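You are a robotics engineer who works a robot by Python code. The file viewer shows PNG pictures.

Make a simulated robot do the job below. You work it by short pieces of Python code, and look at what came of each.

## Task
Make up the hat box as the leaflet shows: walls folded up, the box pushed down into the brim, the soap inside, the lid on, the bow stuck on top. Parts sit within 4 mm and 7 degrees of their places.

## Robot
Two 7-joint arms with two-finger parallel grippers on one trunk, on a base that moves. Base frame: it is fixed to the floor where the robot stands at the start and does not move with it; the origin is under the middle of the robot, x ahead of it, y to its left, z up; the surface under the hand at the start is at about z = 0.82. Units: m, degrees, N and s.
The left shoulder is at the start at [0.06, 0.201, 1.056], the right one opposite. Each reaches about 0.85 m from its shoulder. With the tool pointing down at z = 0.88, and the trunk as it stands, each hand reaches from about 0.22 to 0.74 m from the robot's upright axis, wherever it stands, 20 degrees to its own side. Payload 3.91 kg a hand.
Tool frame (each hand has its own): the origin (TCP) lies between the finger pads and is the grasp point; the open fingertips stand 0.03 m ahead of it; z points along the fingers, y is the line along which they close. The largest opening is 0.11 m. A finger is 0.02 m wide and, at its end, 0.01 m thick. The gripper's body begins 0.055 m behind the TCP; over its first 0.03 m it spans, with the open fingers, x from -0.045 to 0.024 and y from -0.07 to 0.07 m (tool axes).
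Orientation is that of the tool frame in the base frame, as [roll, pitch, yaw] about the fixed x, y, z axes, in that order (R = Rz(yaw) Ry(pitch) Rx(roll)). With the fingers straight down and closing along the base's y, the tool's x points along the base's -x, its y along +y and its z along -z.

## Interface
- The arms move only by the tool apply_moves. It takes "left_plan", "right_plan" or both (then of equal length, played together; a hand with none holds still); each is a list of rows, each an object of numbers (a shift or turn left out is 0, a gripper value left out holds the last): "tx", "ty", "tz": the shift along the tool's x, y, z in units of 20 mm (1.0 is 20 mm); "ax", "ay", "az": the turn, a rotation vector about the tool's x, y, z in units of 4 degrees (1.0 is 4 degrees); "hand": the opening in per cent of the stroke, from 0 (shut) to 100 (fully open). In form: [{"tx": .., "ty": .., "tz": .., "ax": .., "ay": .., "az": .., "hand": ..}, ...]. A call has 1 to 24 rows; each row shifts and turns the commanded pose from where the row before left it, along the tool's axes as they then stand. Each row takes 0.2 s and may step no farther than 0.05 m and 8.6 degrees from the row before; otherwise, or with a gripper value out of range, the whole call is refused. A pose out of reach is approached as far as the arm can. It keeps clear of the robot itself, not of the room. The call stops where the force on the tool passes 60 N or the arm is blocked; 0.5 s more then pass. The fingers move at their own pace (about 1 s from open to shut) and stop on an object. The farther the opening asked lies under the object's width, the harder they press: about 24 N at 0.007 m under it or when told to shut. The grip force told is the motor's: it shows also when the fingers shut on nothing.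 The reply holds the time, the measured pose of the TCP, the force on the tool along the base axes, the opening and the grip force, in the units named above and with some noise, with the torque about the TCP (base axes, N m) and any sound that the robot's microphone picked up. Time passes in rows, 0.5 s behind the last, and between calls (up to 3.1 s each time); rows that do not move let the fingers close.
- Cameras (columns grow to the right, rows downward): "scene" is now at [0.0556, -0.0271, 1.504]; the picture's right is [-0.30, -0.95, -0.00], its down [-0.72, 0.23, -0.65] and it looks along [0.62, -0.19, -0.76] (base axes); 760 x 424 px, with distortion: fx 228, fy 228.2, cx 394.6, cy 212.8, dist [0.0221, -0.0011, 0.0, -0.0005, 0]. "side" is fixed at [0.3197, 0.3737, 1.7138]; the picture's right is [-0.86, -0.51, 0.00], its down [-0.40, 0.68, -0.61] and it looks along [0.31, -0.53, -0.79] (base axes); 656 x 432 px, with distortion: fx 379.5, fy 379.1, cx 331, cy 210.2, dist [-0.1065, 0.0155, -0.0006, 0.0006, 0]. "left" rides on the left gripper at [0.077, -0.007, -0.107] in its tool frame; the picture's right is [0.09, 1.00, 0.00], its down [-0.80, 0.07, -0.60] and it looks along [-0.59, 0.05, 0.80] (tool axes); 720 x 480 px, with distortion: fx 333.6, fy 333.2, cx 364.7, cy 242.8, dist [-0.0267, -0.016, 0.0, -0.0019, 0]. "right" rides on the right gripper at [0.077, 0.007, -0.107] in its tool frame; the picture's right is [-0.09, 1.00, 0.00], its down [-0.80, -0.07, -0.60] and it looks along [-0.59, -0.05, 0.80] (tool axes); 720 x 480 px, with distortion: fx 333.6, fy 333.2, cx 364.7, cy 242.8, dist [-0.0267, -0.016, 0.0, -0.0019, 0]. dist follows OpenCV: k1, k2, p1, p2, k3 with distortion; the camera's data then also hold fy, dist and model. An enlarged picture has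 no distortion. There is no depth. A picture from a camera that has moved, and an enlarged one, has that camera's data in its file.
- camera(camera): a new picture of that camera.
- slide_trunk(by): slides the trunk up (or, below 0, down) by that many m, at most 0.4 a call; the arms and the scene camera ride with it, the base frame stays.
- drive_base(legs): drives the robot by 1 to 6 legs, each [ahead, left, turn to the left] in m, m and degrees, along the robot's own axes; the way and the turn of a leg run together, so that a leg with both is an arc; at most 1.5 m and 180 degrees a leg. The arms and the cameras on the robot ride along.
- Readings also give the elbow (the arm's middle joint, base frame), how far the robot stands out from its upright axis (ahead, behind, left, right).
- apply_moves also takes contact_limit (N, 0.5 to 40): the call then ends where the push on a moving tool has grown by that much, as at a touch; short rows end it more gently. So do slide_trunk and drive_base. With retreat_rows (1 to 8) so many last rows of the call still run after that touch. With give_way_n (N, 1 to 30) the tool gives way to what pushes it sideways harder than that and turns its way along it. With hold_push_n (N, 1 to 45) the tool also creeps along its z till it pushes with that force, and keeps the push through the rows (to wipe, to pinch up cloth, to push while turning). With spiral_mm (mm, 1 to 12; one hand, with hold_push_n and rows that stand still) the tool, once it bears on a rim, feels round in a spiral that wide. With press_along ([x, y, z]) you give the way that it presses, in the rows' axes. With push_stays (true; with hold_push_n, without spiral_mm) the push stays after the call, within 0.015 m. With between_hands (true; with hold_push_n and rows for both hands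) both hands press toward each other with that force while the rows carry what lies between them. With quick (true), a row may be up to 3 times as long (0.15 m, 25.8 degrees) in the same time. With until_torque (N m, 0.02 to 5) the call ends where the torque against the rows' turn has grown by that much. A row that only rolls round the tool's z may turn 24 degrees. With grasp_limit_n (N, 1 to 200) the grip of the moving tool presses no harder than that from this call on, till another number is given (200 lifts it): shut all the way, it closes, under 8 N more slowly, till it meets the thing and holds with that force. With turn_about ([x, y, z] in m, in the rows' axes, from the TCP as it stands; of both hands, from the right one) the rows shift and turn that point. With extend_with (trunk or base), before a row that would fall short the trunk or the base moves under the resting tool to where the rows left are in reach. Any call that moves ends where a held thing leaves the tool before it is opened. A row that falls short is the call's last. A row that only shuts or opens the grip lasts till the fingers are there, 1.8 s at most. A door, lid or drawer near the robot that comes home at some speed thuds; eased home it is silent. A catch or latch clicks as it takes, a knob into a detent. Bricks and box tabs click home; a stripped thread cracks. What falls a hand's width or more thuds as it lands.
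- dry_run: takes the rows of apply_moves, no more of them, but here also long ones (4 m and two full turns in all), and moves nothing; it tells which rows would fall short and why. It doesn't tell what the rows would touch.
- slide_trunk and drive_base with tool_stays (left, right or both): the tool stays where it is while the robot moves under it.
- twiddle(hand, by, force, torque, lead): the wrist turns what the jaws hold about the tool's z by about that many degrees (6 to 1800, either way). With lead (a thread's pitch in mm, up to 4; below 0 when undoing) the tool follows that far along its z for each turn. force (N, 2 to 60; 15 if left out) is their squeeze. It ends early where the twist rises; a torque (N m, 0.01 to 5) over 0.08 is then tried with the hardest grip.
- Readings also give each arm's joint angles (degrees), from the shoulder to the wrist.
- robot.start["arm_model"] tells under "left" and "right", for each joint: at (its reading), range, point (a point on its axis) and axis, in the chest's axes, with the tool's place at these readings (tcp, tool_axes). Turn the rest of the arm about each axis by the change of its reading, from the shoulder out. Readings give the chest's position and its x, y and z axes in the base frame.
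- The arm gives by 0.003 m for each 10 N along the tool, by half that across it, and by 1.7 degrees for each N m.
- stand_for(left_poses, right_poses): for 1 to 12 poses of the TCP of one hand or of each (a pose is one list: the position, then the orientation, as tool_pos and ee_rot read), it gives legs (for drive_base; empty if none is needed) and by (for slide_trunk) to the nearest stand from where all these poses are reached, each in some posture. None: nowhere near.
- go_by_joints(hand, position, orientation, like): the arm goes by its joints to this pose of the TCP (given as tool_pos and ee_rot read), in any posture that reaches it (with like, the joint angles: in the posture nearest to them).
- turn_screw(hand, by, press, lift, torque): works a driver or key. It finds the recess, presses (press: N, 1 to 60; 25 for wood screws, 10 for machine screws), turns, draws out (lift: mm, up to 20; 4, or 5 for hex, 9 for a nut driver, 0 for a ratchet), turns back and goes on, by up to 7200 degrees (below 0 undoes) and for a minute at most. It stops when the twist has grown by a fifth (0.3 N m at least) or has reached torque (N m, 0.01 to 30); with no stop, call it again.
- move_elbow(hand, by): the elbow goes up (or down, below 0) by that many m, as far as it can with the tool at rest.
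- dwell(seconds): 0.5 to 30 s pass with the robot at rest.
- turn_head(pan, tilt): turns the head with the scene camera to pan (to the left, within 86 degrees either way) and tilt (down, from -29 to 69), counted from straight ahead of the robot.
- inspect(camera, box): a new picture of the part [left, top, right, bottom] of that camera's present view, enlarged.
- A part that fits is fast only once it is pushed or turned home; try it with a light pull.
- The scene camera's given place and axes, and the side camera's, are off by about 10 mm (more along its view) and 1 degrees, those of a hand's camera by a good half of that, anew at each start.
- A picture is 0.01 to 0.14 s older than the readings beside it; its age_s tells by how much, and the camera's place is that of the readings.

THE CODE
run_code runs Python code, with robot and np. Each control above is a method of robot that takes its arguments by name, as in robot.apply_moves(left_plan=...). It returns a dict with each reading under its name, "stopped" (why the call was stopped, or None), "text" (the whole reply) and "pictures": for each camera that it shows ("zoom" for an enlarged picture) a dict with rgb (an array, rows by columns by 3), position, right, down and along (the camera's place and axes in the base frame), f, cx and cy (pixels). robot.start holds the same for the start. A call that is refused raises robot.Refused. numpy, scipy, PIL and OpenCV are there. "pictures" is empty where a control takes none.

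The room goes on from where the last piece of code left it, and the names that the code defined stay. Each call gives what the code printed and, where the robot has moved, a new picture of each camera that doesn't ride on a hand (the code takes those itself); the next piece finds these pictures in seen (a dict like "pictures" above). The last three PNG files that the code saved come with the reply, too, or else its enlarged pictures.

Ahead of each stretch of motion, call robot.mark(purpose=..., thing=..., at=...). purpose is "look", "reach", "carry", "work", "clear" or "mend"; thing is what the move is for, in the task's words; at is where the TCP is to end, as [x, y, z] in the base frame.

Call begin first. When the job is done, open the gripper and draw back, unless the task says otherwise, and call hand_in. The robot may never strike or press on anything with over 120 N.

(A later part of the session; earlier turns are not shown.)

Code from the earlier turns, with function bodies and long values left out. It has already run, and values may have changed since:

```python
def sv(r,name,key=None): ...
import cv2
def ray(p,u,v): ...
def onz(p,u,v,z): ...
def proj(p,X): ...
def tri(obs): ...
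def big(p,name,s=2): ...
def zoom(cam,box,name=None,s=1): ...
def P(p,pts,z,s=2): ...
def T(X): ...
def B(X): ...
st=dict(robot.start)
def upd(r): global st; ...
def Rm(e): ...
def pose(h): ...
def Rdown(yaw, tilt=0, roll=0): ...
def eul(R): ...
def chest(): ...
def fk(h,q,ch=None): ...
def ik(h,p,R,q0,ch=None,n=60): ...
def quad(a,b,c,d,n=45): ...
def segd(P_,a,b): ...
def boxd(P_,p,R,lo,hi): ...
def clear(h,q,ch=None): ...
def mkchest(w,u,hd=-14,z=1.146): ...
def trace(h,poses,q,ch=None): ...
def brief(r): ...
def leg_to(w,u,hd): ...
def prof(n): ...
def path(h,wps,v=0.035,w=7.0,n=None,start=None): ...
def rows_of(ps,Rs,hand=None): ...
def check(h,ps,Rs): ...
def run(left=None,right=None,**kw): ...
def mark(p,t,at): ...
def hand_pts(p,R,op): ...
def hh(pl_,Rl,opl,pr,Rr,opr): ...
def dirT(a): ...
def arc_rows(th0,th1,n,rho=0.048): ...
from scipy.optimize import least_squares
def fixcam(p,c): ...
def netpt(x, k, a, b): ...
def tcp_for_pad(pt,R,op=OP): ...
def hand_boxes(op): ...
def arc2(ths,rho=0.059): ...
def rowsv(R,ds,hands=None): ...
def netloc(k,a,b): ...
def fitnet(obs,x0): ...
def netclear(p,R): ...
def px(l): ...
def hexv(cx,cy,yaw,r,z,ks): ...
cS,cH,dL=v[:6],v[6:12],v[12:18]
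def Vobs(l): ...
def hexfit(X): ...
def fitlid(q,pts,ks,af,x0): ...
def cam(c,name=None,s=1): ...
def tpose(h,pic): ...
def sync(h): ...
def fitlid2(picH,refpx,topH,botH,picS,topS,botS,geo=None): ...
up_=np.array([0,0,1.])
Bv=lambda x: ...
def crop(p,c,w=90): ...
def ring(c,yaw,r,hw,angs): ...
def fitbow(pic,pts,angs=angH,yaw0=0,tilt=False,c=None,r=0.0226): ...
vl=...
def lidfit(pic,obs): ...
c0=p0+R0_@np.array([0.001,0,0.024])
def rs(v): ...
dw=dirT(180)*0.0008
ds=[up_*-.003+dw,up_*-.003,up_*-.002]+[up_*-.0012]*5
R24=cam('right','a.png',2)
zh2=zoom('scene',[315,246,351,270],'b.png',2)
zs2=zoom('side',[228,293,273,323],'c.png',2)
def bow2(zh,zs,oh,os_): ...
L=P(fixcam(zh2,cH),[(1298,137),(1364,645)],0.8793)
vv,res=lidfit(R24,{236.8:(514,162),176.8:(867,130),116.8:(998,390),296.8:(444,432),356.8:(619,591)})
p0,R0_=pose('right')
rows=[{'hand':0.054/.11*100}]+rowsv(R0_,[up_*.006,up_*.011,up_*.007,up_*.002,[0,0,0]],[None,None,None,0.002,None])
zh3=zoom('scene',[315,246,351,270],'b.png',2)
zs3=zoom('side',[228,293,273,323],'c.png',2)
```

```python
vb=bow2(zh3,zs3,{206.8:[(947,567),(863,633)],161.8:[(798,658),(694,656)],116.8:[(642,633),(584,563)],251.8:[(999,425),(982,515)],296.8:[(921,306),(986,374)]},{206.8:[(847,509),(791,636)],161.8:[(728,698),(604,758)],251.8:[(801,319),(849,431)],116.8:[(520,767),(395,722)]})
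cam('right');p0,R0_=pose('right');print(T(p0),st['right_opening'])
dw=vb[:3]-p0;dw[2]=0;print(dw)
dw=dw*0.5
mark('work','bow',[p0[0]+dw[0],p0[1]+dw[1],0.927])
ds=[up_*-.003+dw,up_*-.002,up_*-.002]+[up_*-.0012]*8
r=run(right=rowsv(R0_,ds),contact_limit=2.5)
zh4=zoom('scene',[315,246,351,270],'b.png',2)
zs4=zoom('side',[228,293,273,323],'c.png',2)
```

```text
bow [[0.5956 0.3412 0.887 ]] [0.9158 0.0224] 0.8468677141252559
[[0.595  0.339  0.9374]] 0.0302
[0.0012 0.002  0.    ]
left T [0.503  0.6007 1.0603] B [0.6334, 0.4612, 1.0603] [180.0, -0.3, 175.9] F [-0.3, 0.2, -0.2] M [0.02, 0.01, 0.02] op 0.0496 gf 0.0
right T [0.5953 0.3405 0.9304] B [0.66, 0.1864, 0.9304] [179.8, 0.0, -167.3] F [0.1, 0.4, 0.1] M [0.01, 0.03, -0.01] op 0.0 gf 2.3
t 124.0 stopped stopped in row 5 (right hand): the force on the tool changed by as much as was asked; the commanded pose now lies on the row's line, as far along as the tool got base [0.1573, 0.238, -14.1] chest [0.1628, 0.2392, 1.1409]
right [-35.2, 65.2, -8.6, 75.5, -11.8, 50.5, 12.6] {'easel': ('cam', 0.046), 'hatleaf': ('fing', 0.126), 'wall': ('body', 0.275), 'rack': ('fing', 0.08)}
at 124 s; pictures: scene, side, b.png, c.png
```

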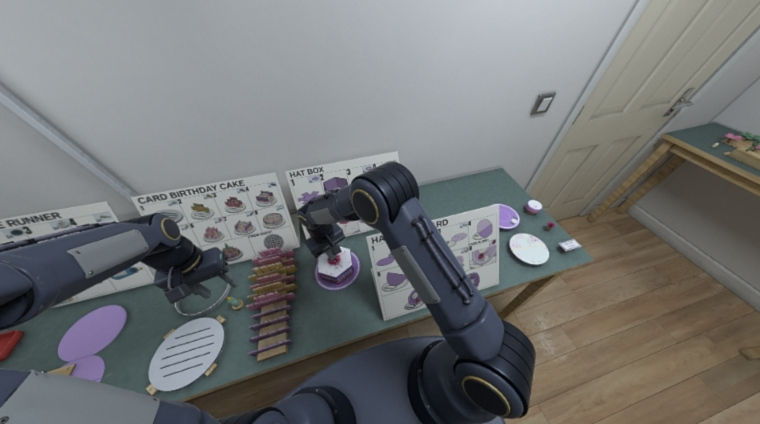

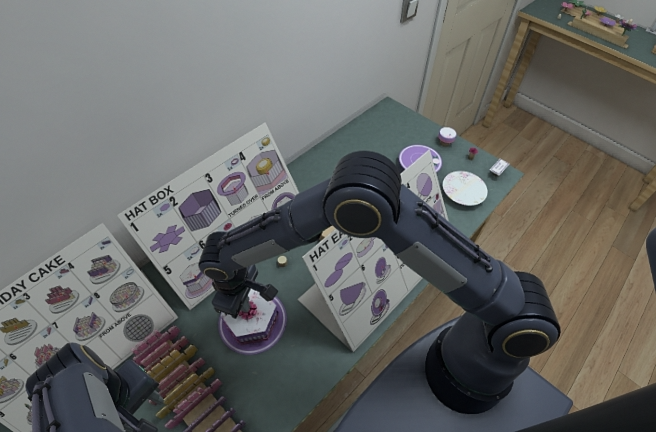

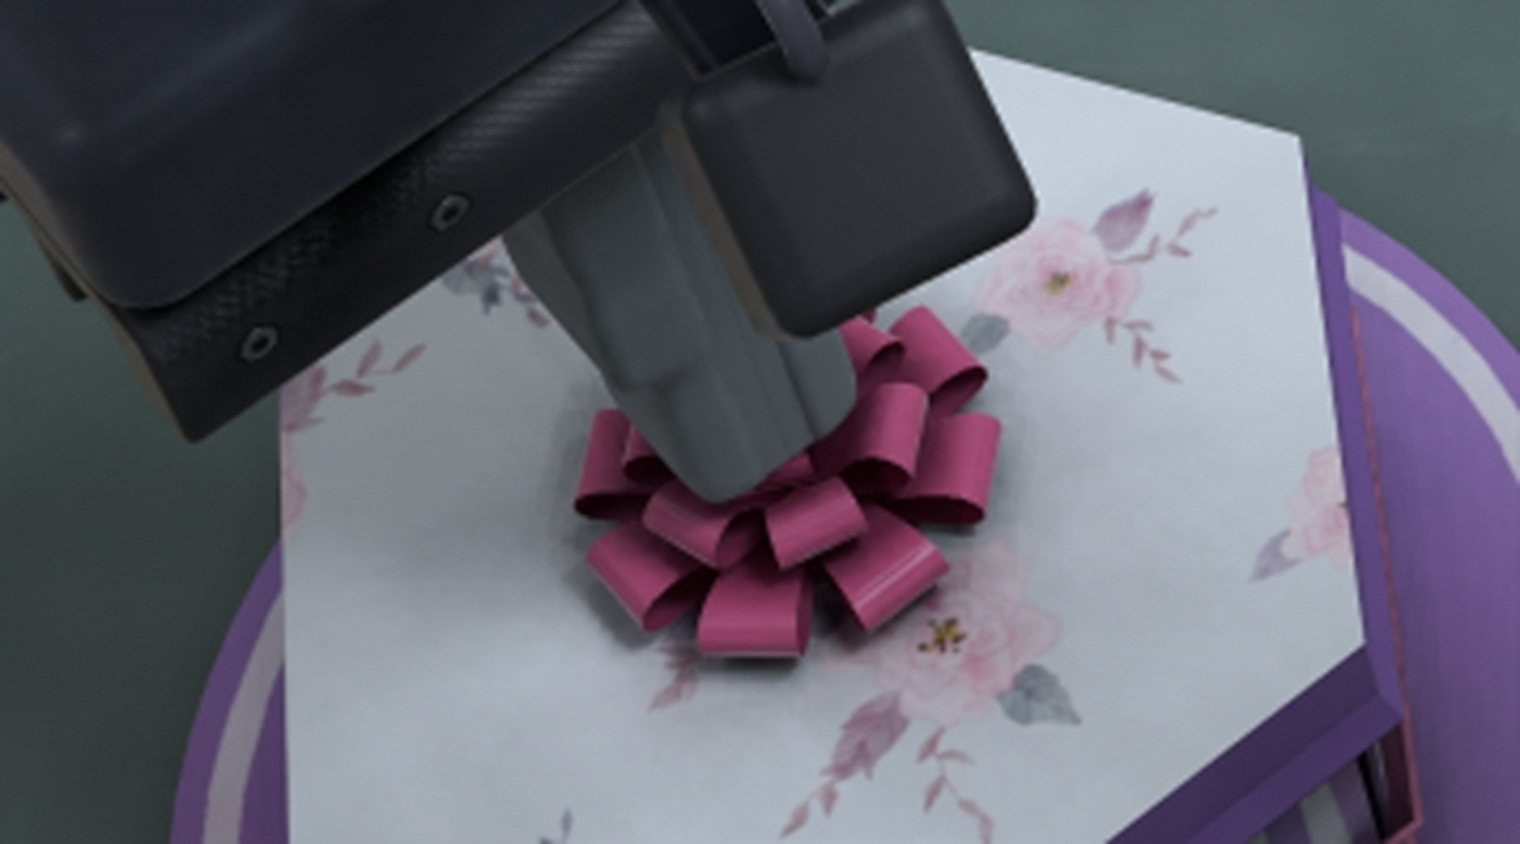

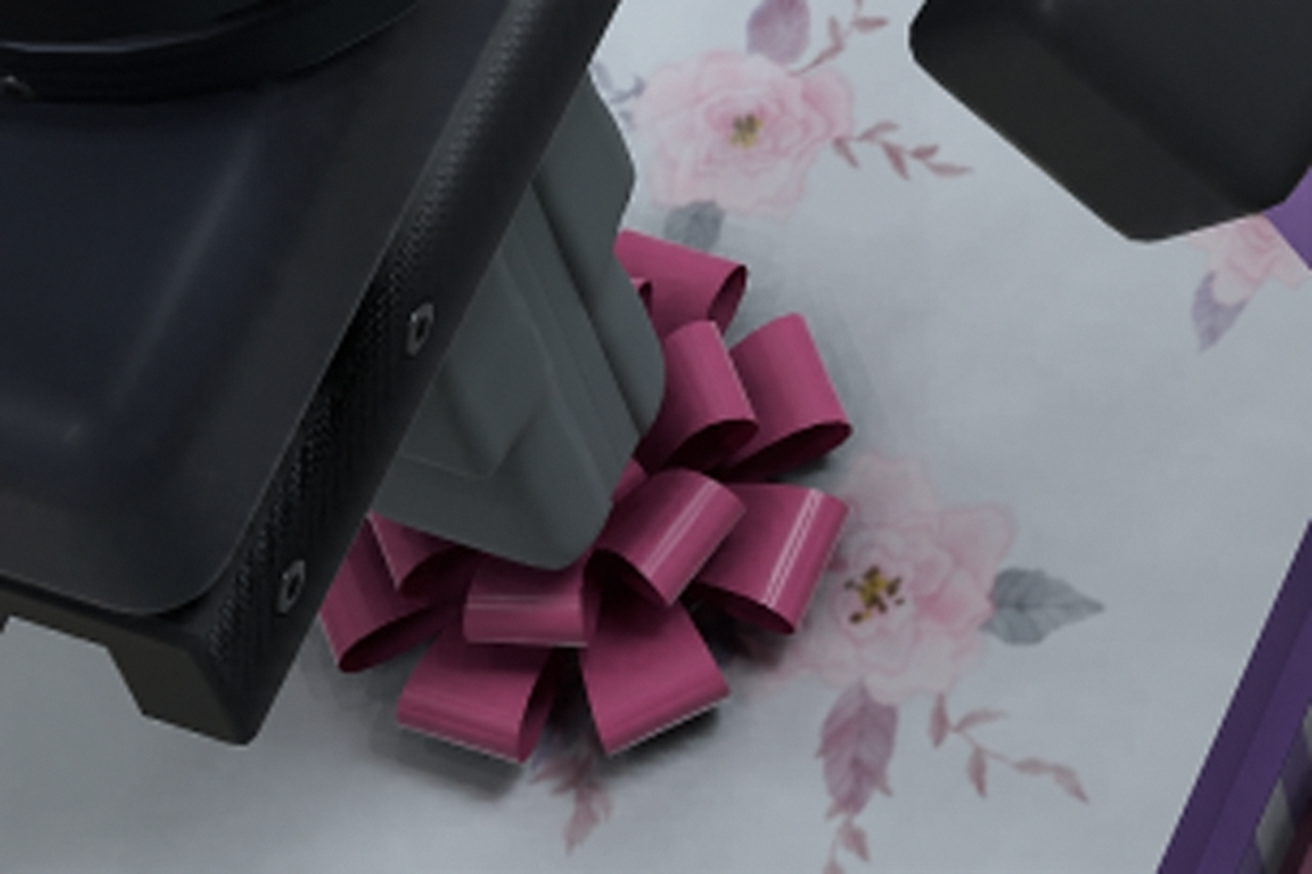

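```python
p0,R0_=pose('right')
mark('work','bow',p0+[0,0,-.001])
r=run(right=[{}]*9,hold_push_n=7)
print({k:r[k] for k in r if 'right' in k and ('mean' in k or 'press' in k)})
print([l for l in r['text'].split('\n') if 'sound' in l.lower() or 'click' in l.lower() or 'heard' in l.lower()])
zh5=zoom('scene',[315,246,351,270],'b.png',2)
zs5=zoom('side',[228,293,273,323],'c.png',2)
```

```text
left T [0.503  0.6008 1.0602] B [0.6334, 0.4613, 1.0602] [180.0, -0.3, 175.9] F [0.3, 0.2, -0.1] M [-0.01, -0.01, 0.02] op 0.0496 gf 0.1
right T [0.5956 0.3403 0.9301] B [0.6602, 0.1861, 0.9301] [179.7, 0.1, -167.3] F [0.2, 0.4, 6.4] M [0.0, 0.04, -0.03] op 0.0 gf 2.4
t 126.0 stopped None base [0.1573, 0.238, -14.1] chest [0.1624, 0.2383, 1.1414]
right [-35.1, 65.2, -8.6, 75.6, -11.9, 50.3, 12.5] {'easel': ('cam', 0.044), 'hatleaf': ('fing', 0.125), 'wall': ('body', 0.275), 'rack': ('fing', 0.081)}
{'right_mean force': [0.0, 0.55, 6.62]}
[]
at 126 s; pictures: scene, side, b.png, c.png
```

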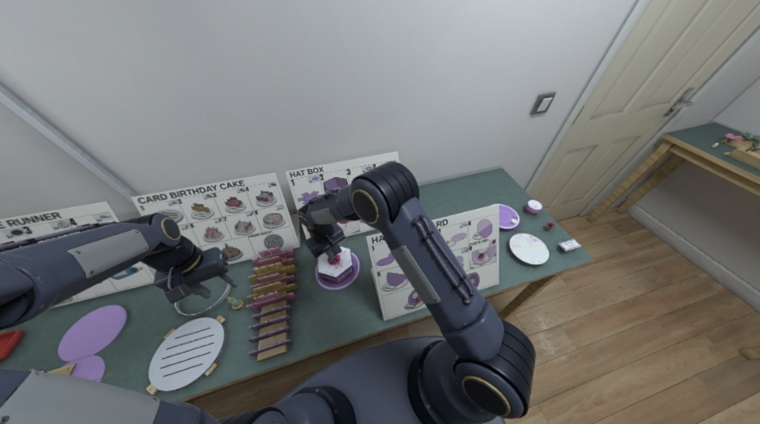

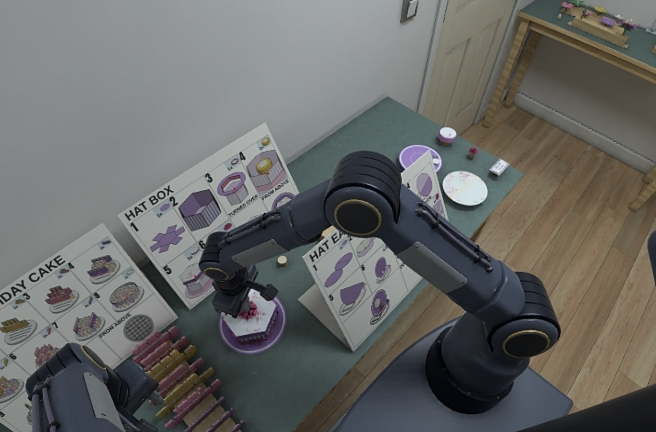

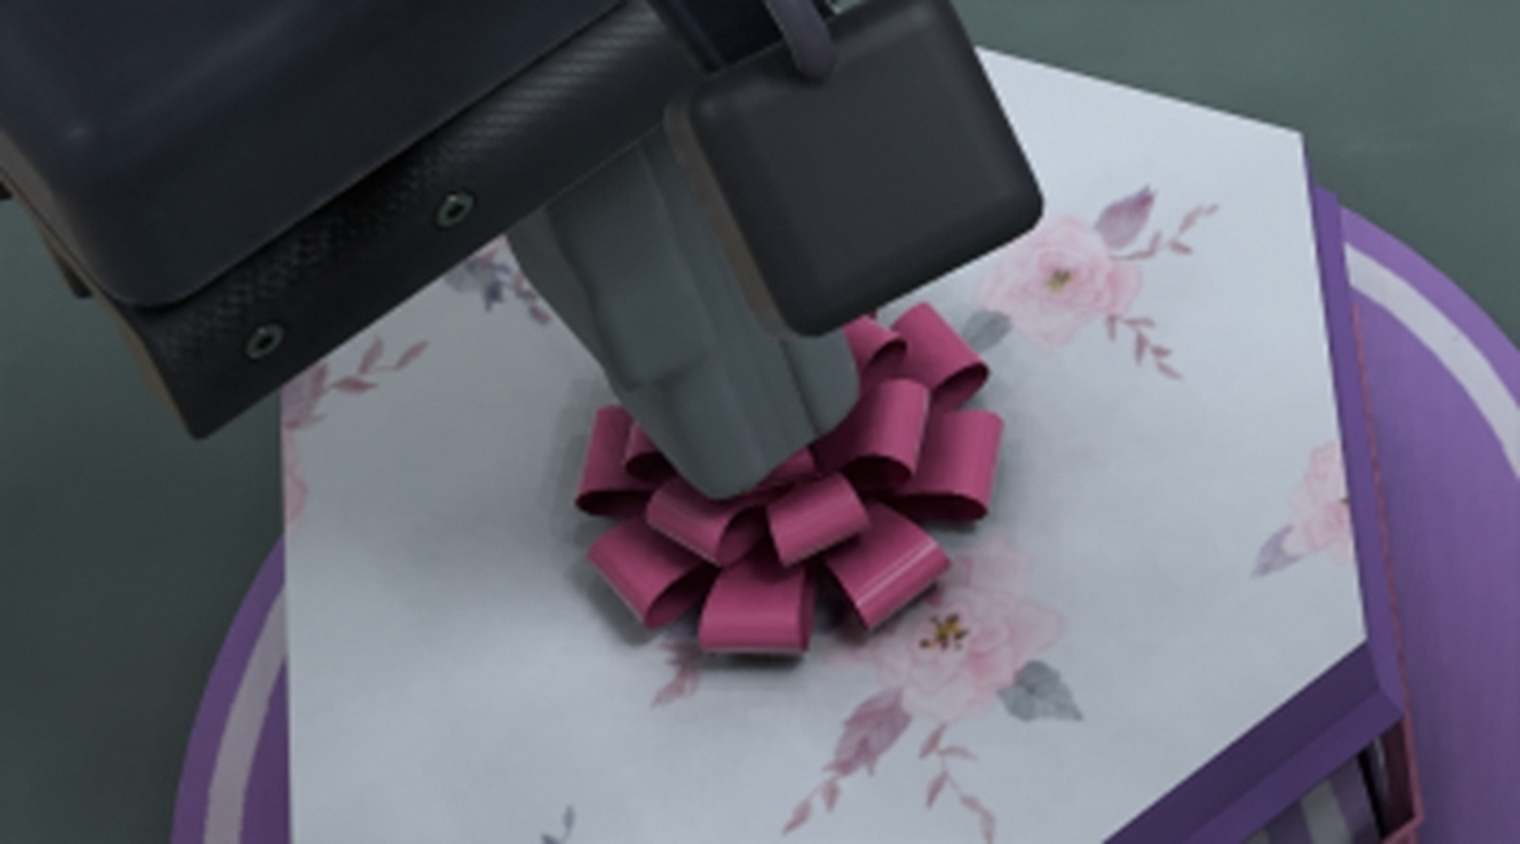

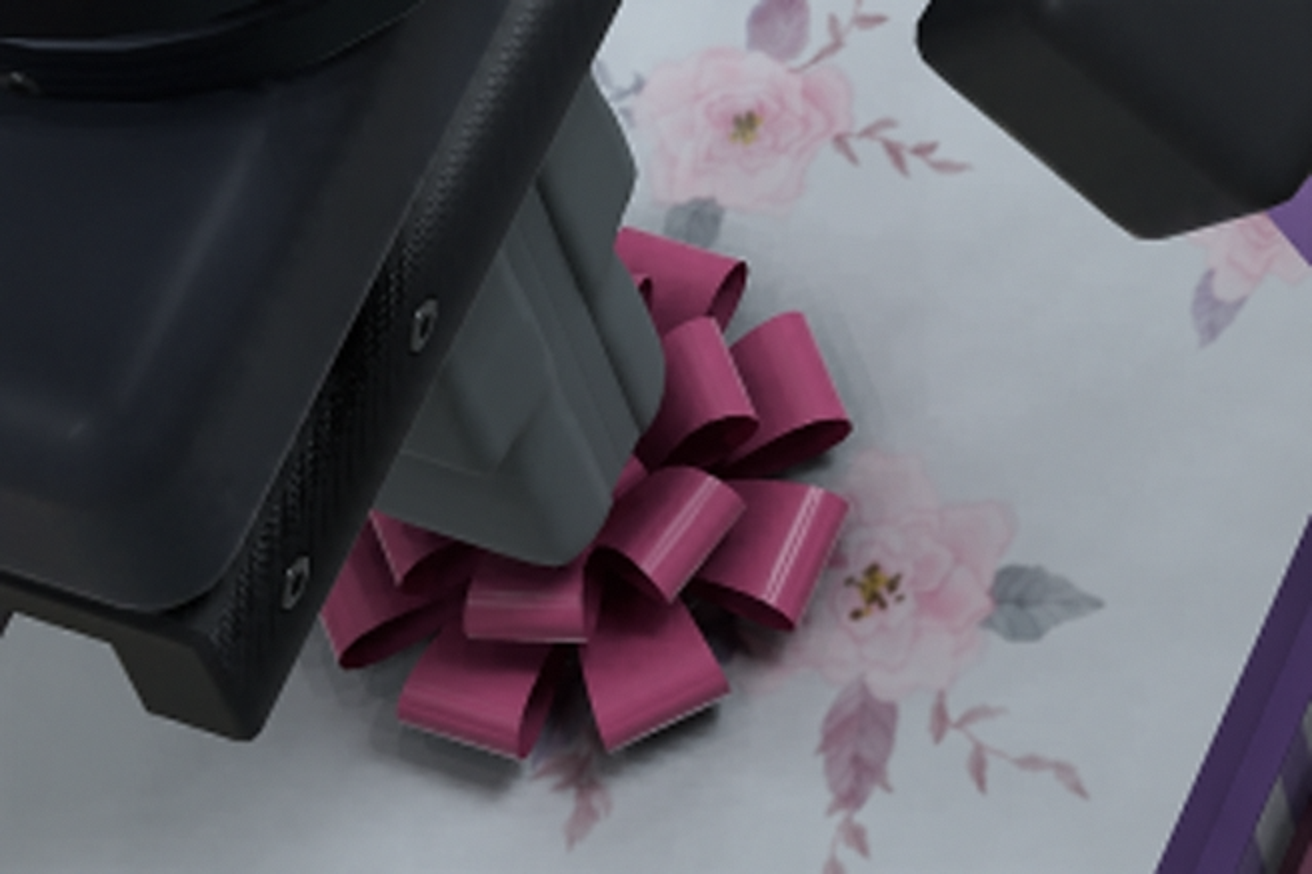

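```python
p0,R0_=pose('right')
mark('work','bow',p0+[0,0,-.015])
rows=rowsv(R0_,[up_*.005])+[{'hand':0.054/.11*100}]+rowsv(R0_,[up_*-.006,up_*-.009,up_*-.004])
r=run(right=rows)
zr7=zoom('right',[270,160,450,280],'a.png',2)
zh6=zoom('scene',[315,246,351,270],'b.png',2)
zs6=zoom('side',[228,293,273,323],'c.png',2)
```

```text
left T [0.5029 0.6007 1.0604] B [0.6333, 0.4612, 1.0604] [180.0, -0.3, 175.9] F [-0.4, 0.2, 0.4] M [-0.01, -0.01, -0.04] op 0.0496 gf 0.1
right T [0.5962 0.3397 0.9132] B [0.6607, 0.1854, 0.9132] [-179.7, 0.0, -167.4] F [0.1, -0.6, 0.0] M [-0.01, 0.04, 0.01] op 0.0535 gf 0.1
t 128.0 stopped None base [0.1573, 0.238, -14.1] chest [0.1627, 0.2382, 1.1414]
right [-35.0, 67.1, -8.9, 75.4, -12.2, 48.7, 12.9] {'easel': ('cam', 0.046), 'hatleaf': ('fing', 0.117), 'wall': ('body', 0.275), 'rack': ('fing', 0.075)}
at 128 s; pictures: scene, side, a.png, b.png, c.png
```

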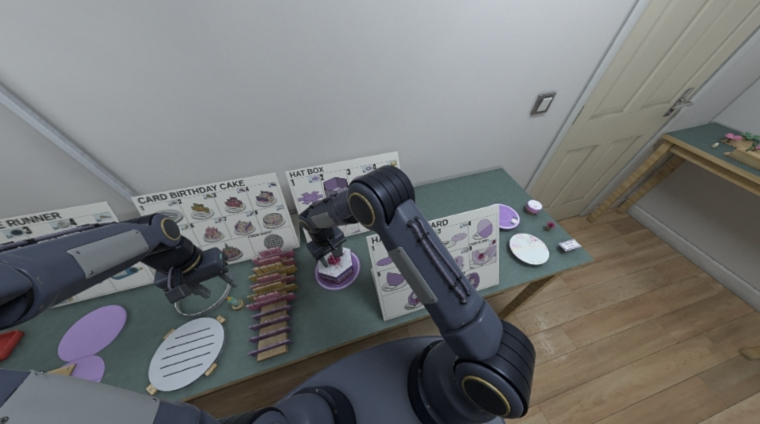

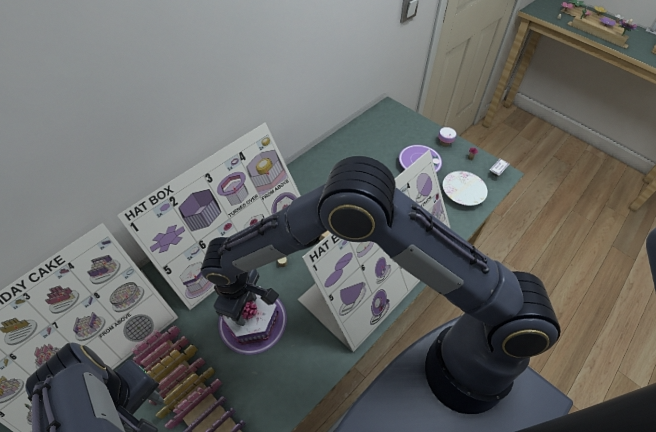

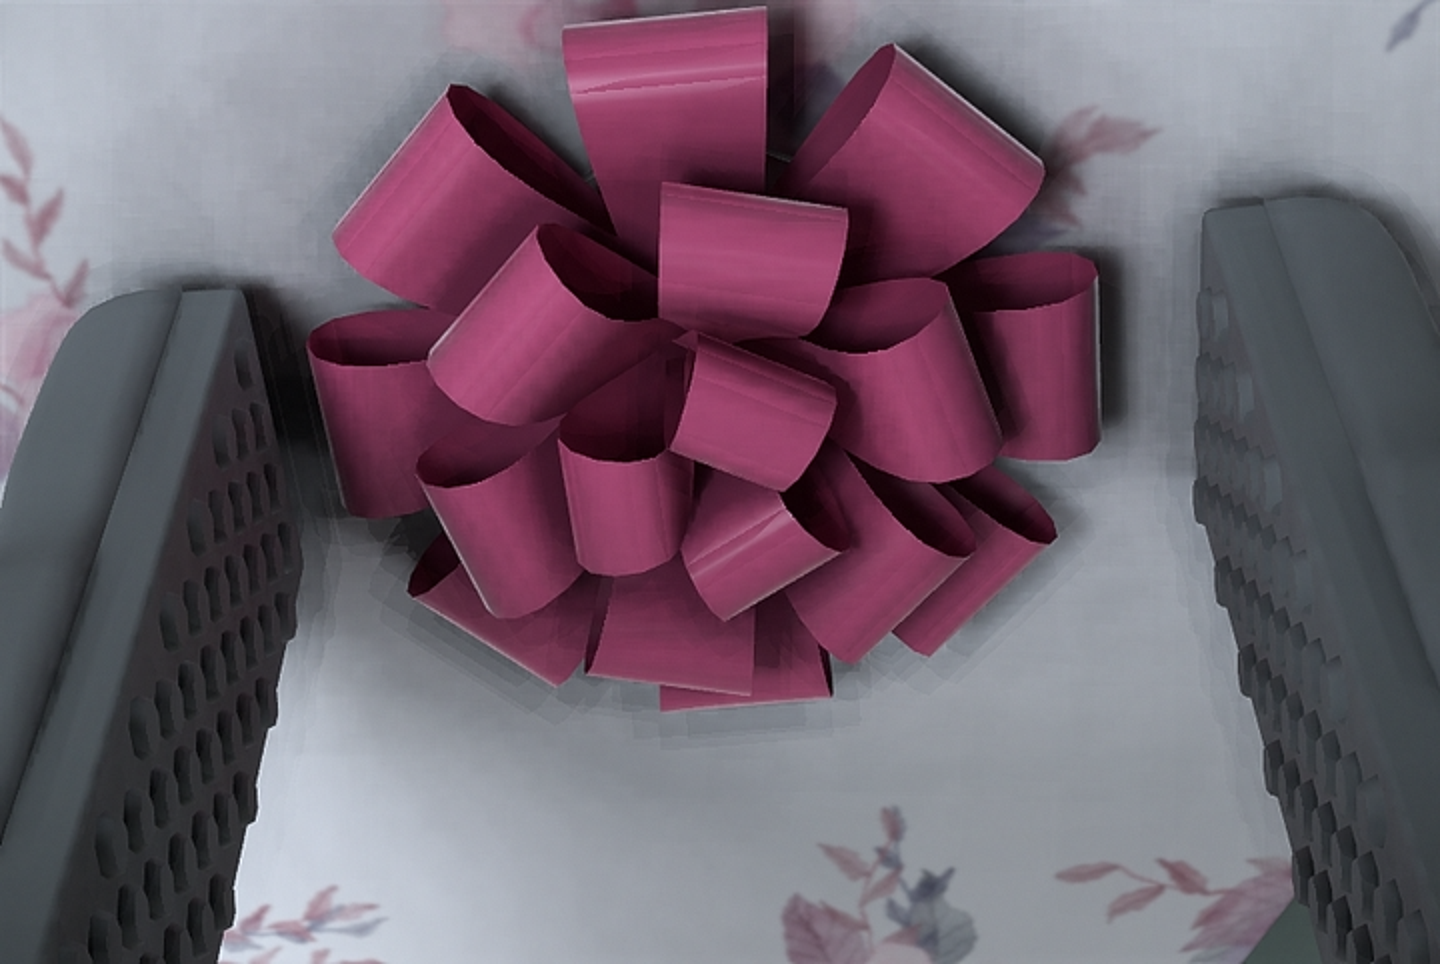

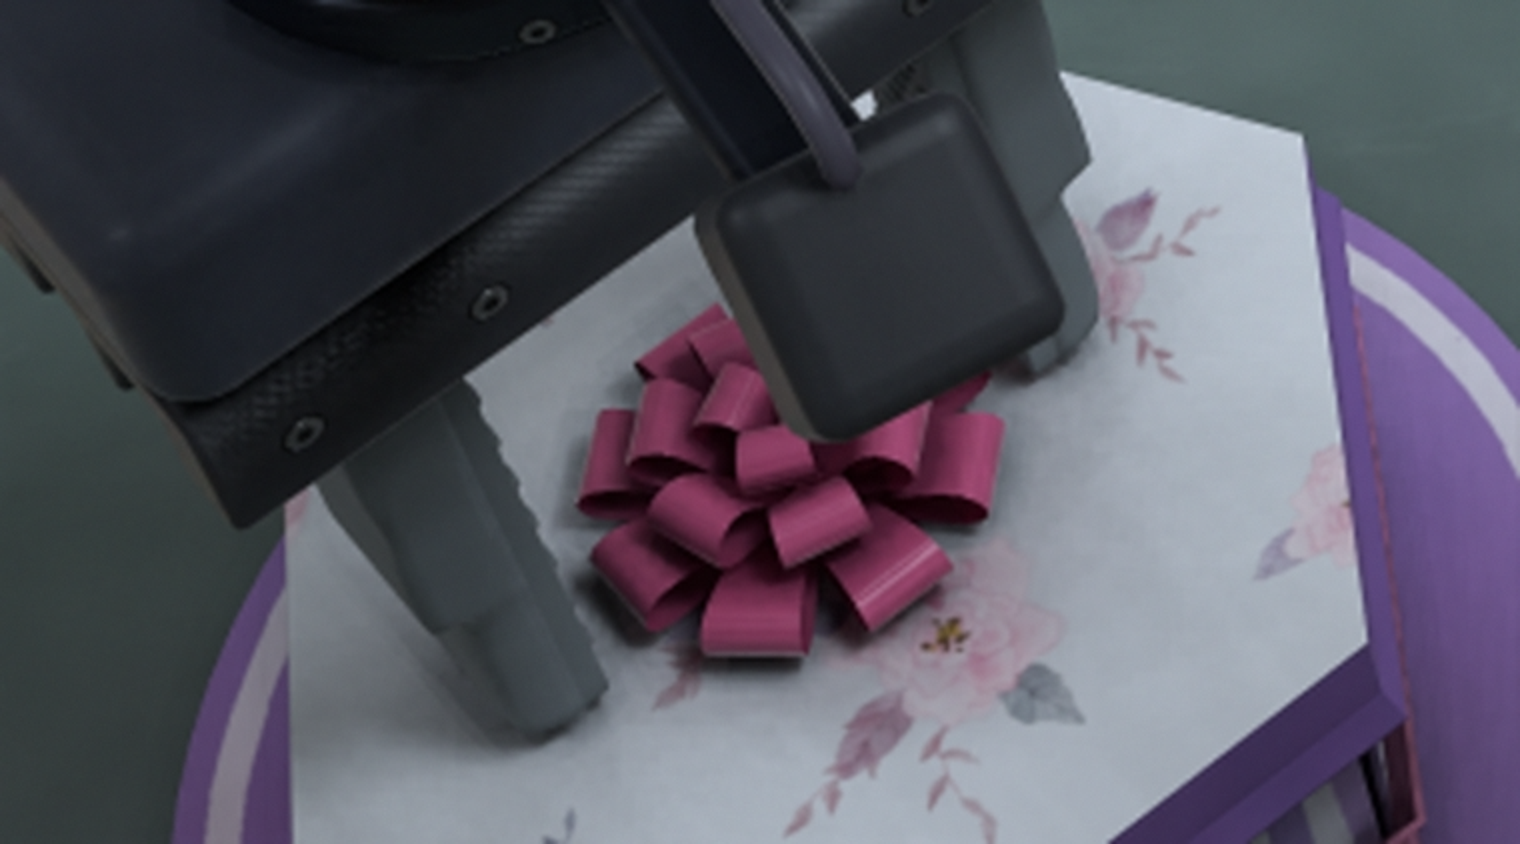

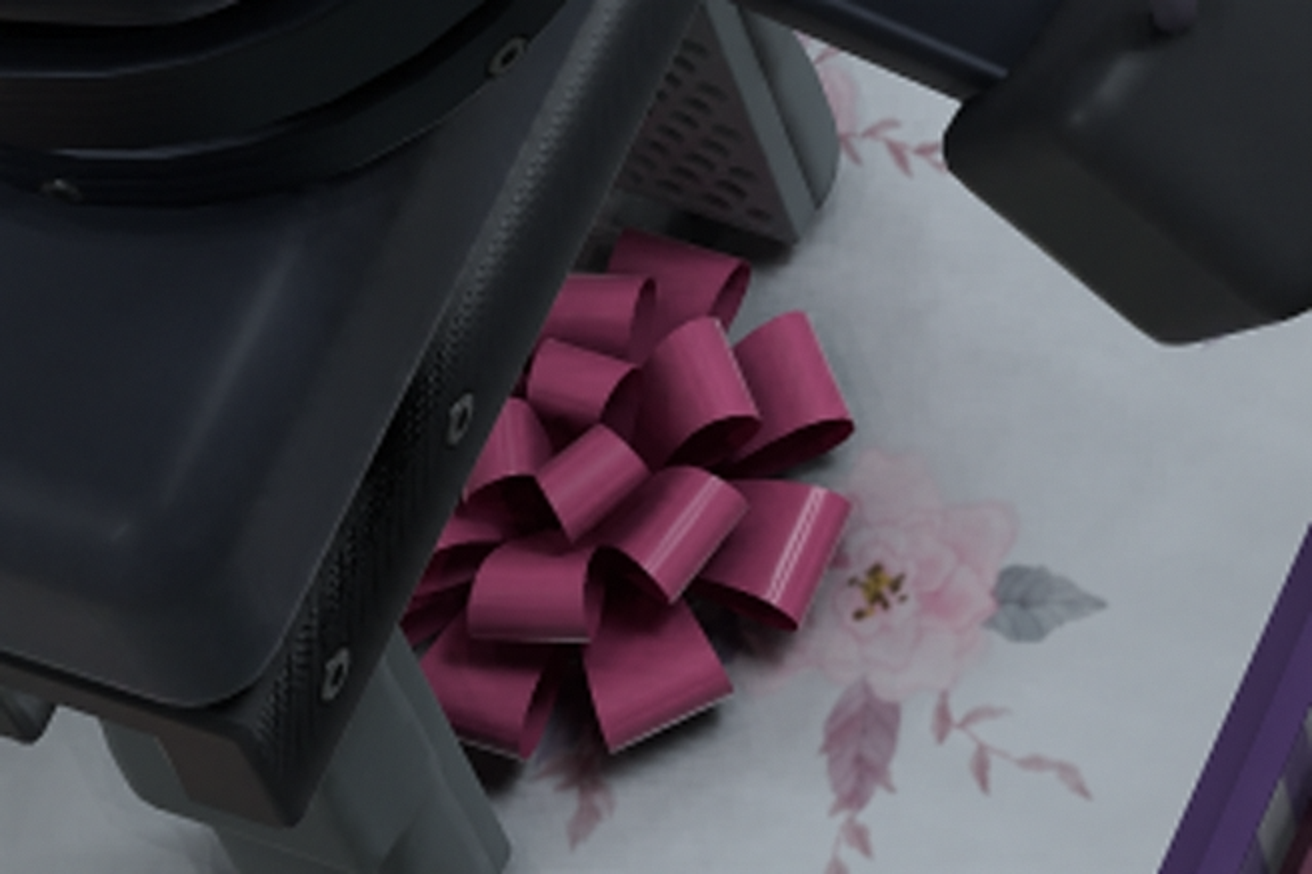

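```python
p0,R0_=pose('right')
mark('work','bow',p0+R0_[:,1]*0.0052)
r=run(right=[dict(ty=.003/.02),dict(ty=.0012/.02),dict(ty=.001/.02)],contact_limit=2.5)
zr8=zoom('right',[270,160,450,280],'a.png',2)
zh7=zoom('scene',[315,246,351,270],'b.png',2)
zs7=zoom('side',[228,293,273,323],'c.png',2)
def shift(a,b,box):
    x0,y0,x1,y1=[int(t/2) for t in box]
    A=cv2.cvtColor(a['rgb'],cv2.COLOR_RGB2GRAY).astype(np.float32);Bq=cv2.cvtColor(b['rgb'],cv2.COLOR_RGB2GRAY).astype(np.float32)
    m=20;t=A[y0:y1,x0:x1];res=cv2.matchTemplate(Bq[y0-m:y1+m,x0-m:x1+m],t,cv2.TM_CCOEFF_NORMED)
    _,mx,_,l=cv2.minMaxLoc(res);x,y=l
    f=lambda a,b,c:(a-c)/(2*(a-2*b+c))
    return np.round([x-m+f(*res[y,x-1:x+2]),y-m+f(*res[y-1:y+2,x])],2),round(mx,3)
print('head bow',shift(zh6,zh7,(690,480,900,640)),'lid',shift(zh6,zh7,(900,600,1090,760)))
print('side bow',shift(zs6,zs7,(600,400,800,620)),'lid',shift(zs6,zs7,(860,530,1110,760)))
```

```text
left T [0.503  0.6007 1.0603] B [0.6334, 0.4612, 1.0603] [180.0, -0.3, 175.9] F [0.8, -0.7, -0.3] M [0.0, 0.0, -0.05] op 0.0496 gf 0.0
right T [0.5937 0.3445 0.9134] B [0.6594, 0.1906, 0.9134] [-179.7, 0.0, -167.4] F [0.4, -0.4, -1.0] M [-0.03, 0.03, -0.02] op 0.0536 gf 0.1
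t 128.9 stopped None base [0.1573, 0.238, -14.1] chest [0.1627, 0.2382, 1.1414]
right [-35.6, 67.3, -8.9, 75.5, -12.1, 48.6, 13.5] {'easel': ('cam', 0.051), 'hatleaf': ('fing', 0.12), 'wall': ('body', 0.279), 'rack': ('fing', 0.071)}
head bow (array([-7.41,  6.51], dtype=float32), 0.99) lid (array([-7.09,  6.42], dtype=float32), 0.994)
side bow (array([-4.12, 11.23], dtype=float32), 0.996) lid (array([-3.86, 11.07], dtype=float32), 0.994)
at 129 s; pictures: scene, side, a.png, b.png, c.png
```

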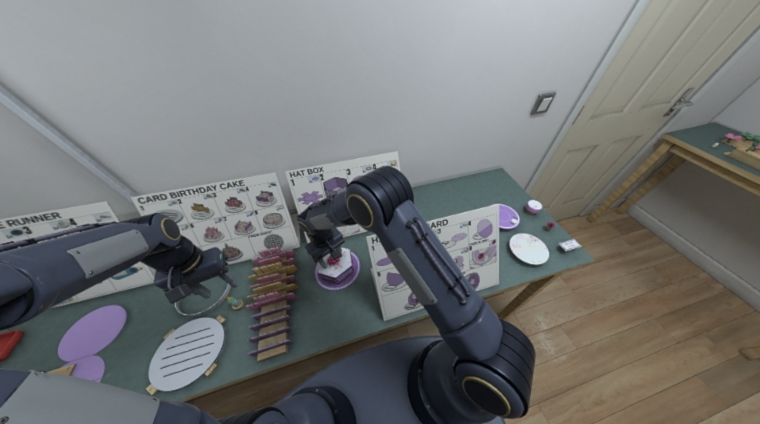

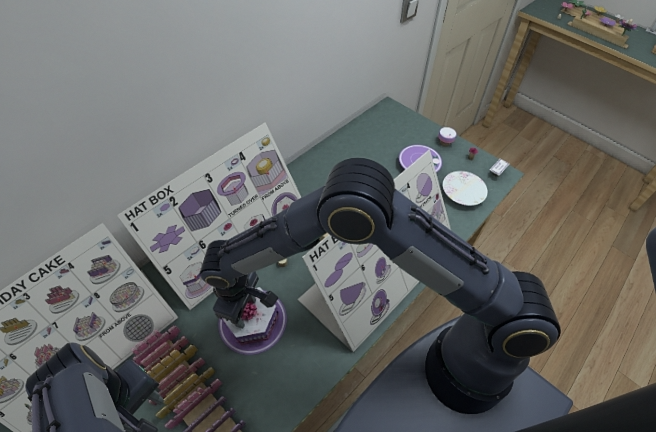

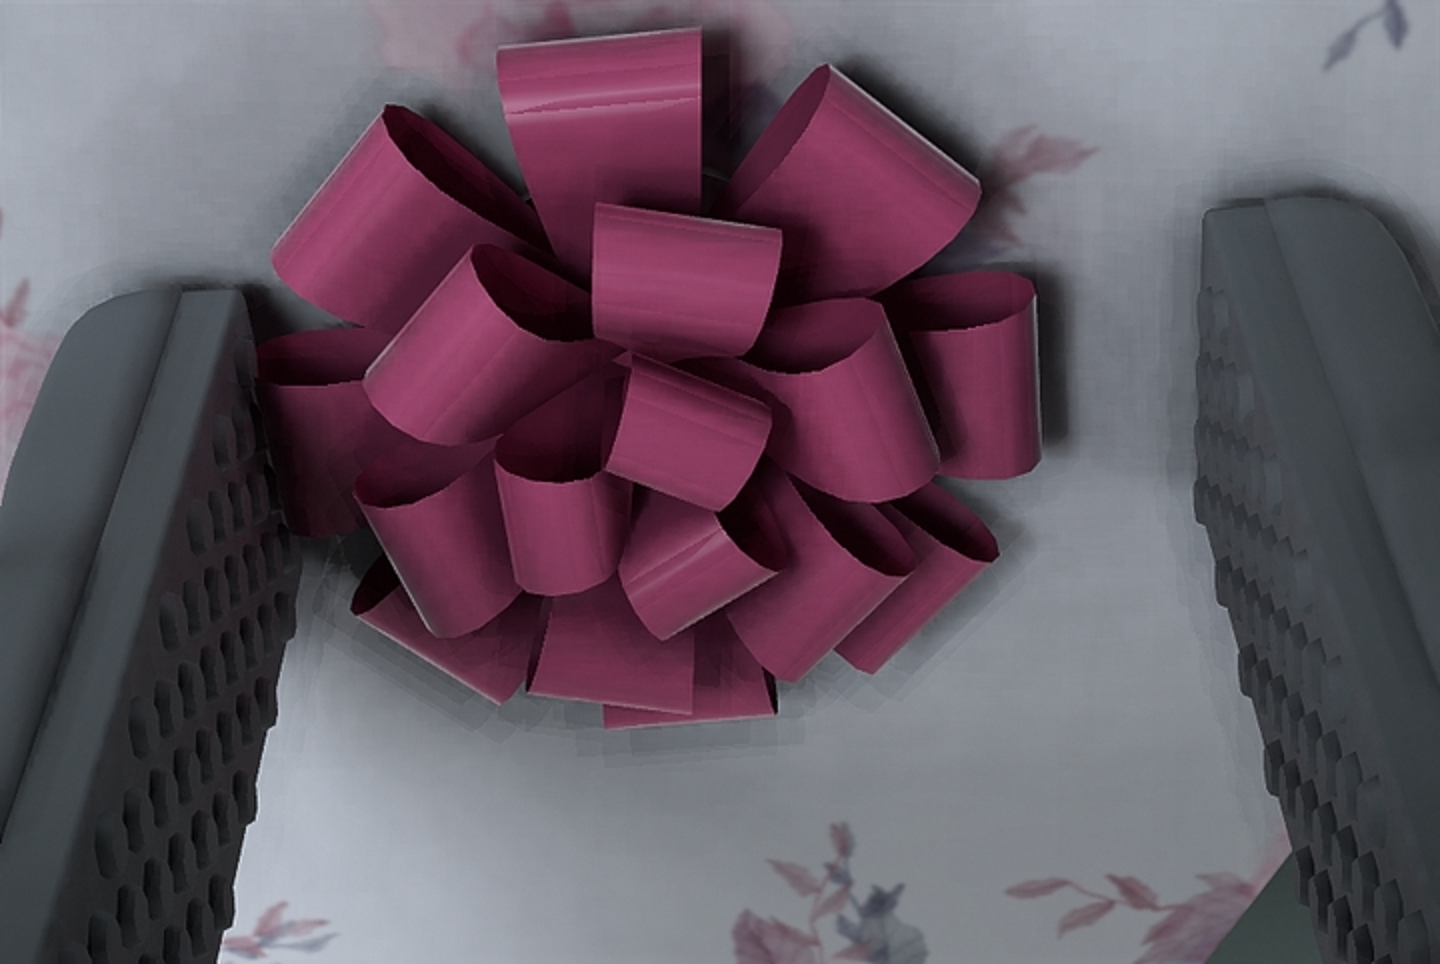

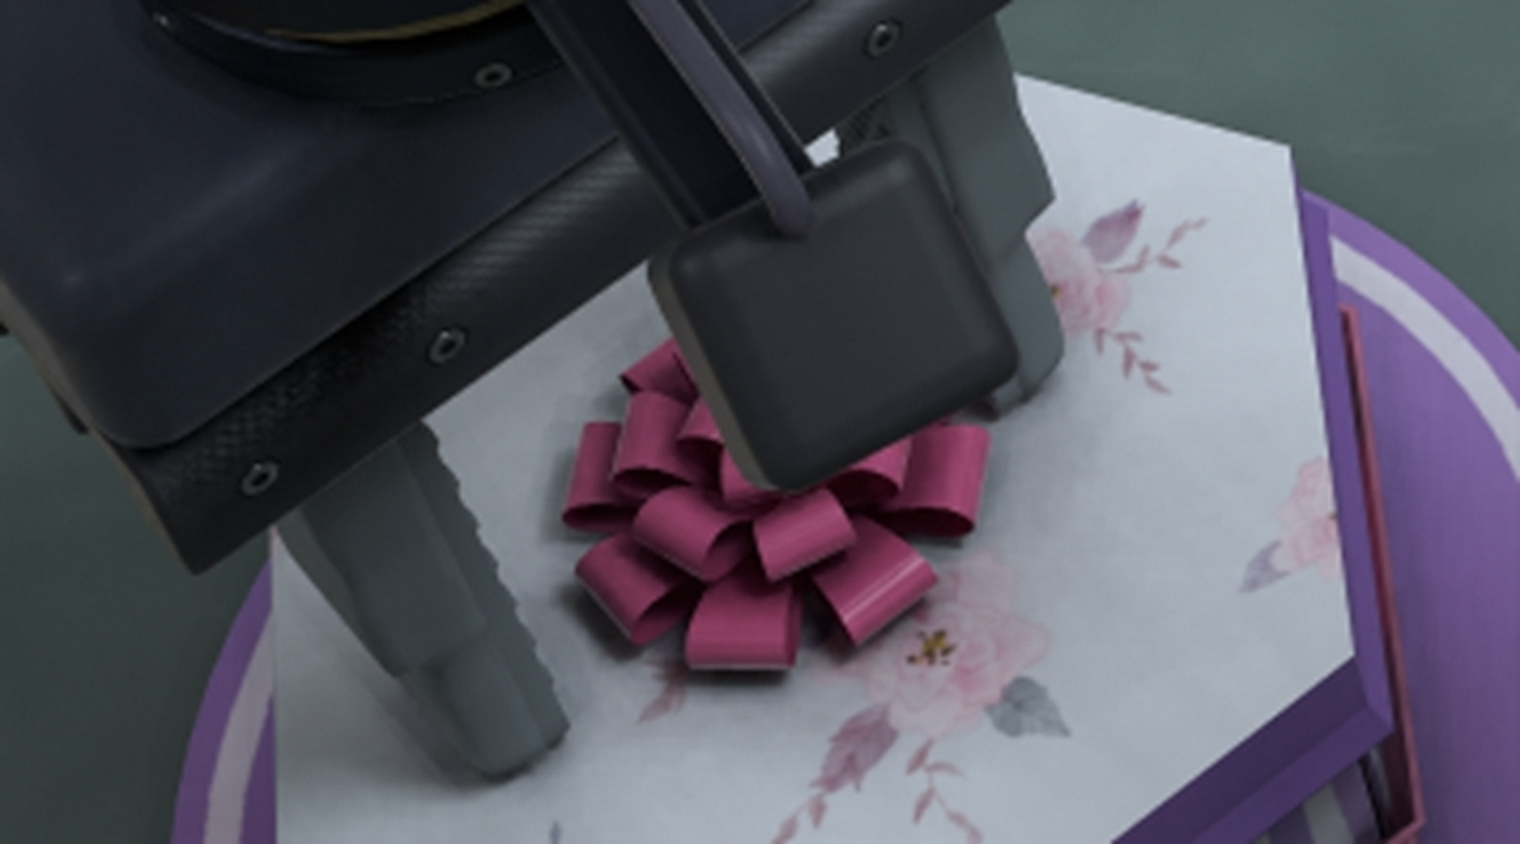

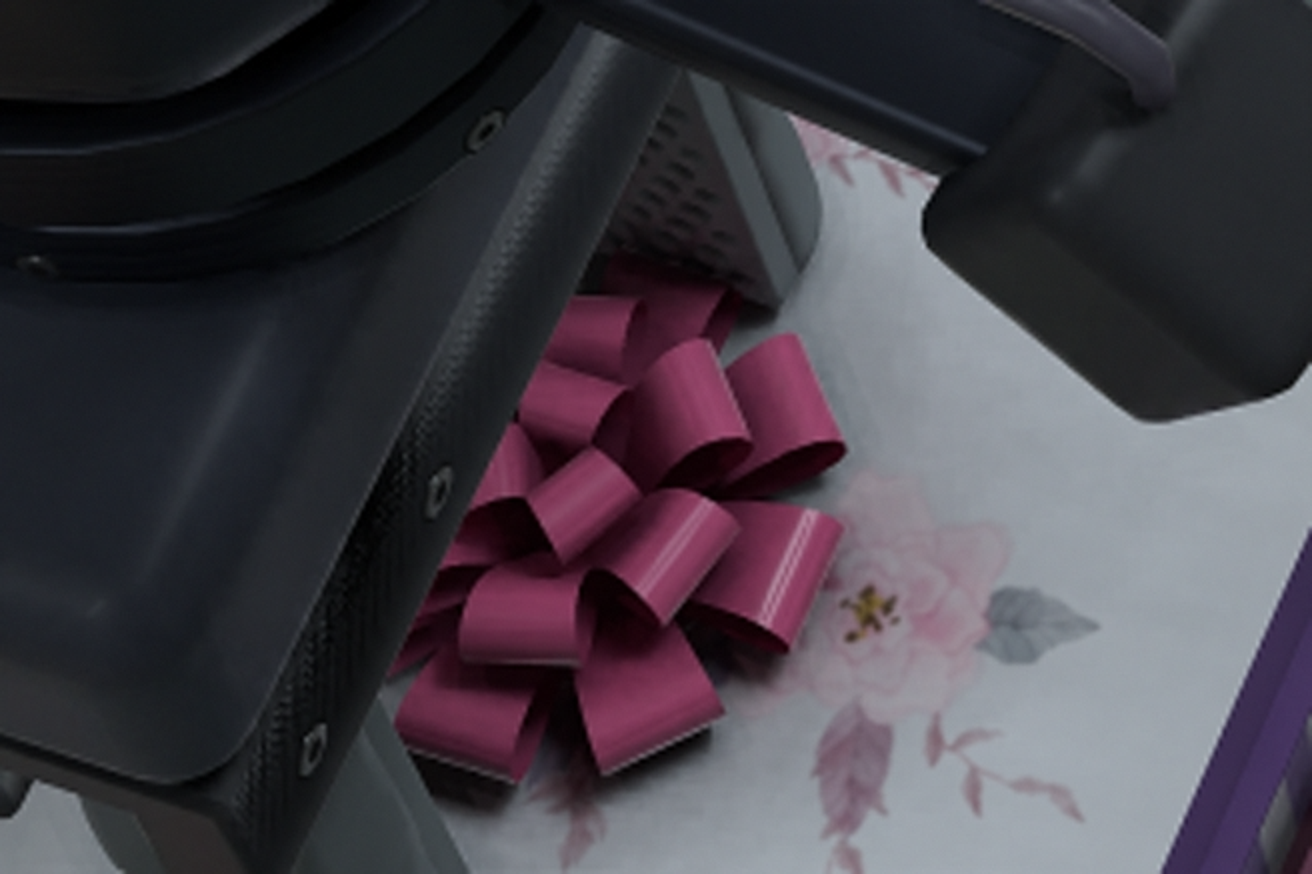

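```python
p0,R0_=pose('right')
pe=Bv([0.640,0.345,1.03])
pa=path('right',[(p0+[0,0,.03],R0_),(Bv([0.615,0.345,0.99]),R0_),(pe,R0_)],v=0.03)
check('right',*pa)
mark('clear','bow',pe)
rows=[dict(ty=-.002/.02,hand=0.09/.11*100)]+rows_of(*pa)
r=run(right=rows)
R26=cam('right','a.png',2)
sb20=zoom('scene',[285,228,391,287],'b.png',2)
zb20=zoom('side',[195,270,310,347],'c.png',2)
```

```text
right rows 7 maxerr 0.0001 q [-35.  62.  -8.  60. -11.  69.   9.] {'easel': ('cam', 0.049), 'hatleaf': ('fing', 0.119), 'wall': ('body', 0.231), 'rack': ('fing', 0.071)}
left T [0.503  0.6007 1.0603] B [0.6334, 0.4612, 1.0603] [180.0, -0.3, 175.9] F [-0.1, 0.1, -0.2] M [-0.02, 0.01, -0.05] op 0.0496 gf 0.0
right T [0.6402 0.344  1.029 ] B [0.7044, 0.1789, 1.029] [-179.7, -0.1, -167.4] F [0.1, 0.7, 0.2] M [-0.01, -0.01, -0.01] op 0.0895 gf 0.1
t 130.9 stopped None base [0.1573, 0.238, -14.1] chest [0.1628, 0.2382, 1.1414]
right [-34.9, 61.9, -7.8, 60.4, -11.3, 68.8, 8.9] {'easel': ('cam', 0.072), 'hatleaf': ('fing', 0.137), 'wall': ('body', 0.231), 'rack': ('fing', 0.14)}
at 131 s; pictures: scene, side, a.png, b.png, c.png
```

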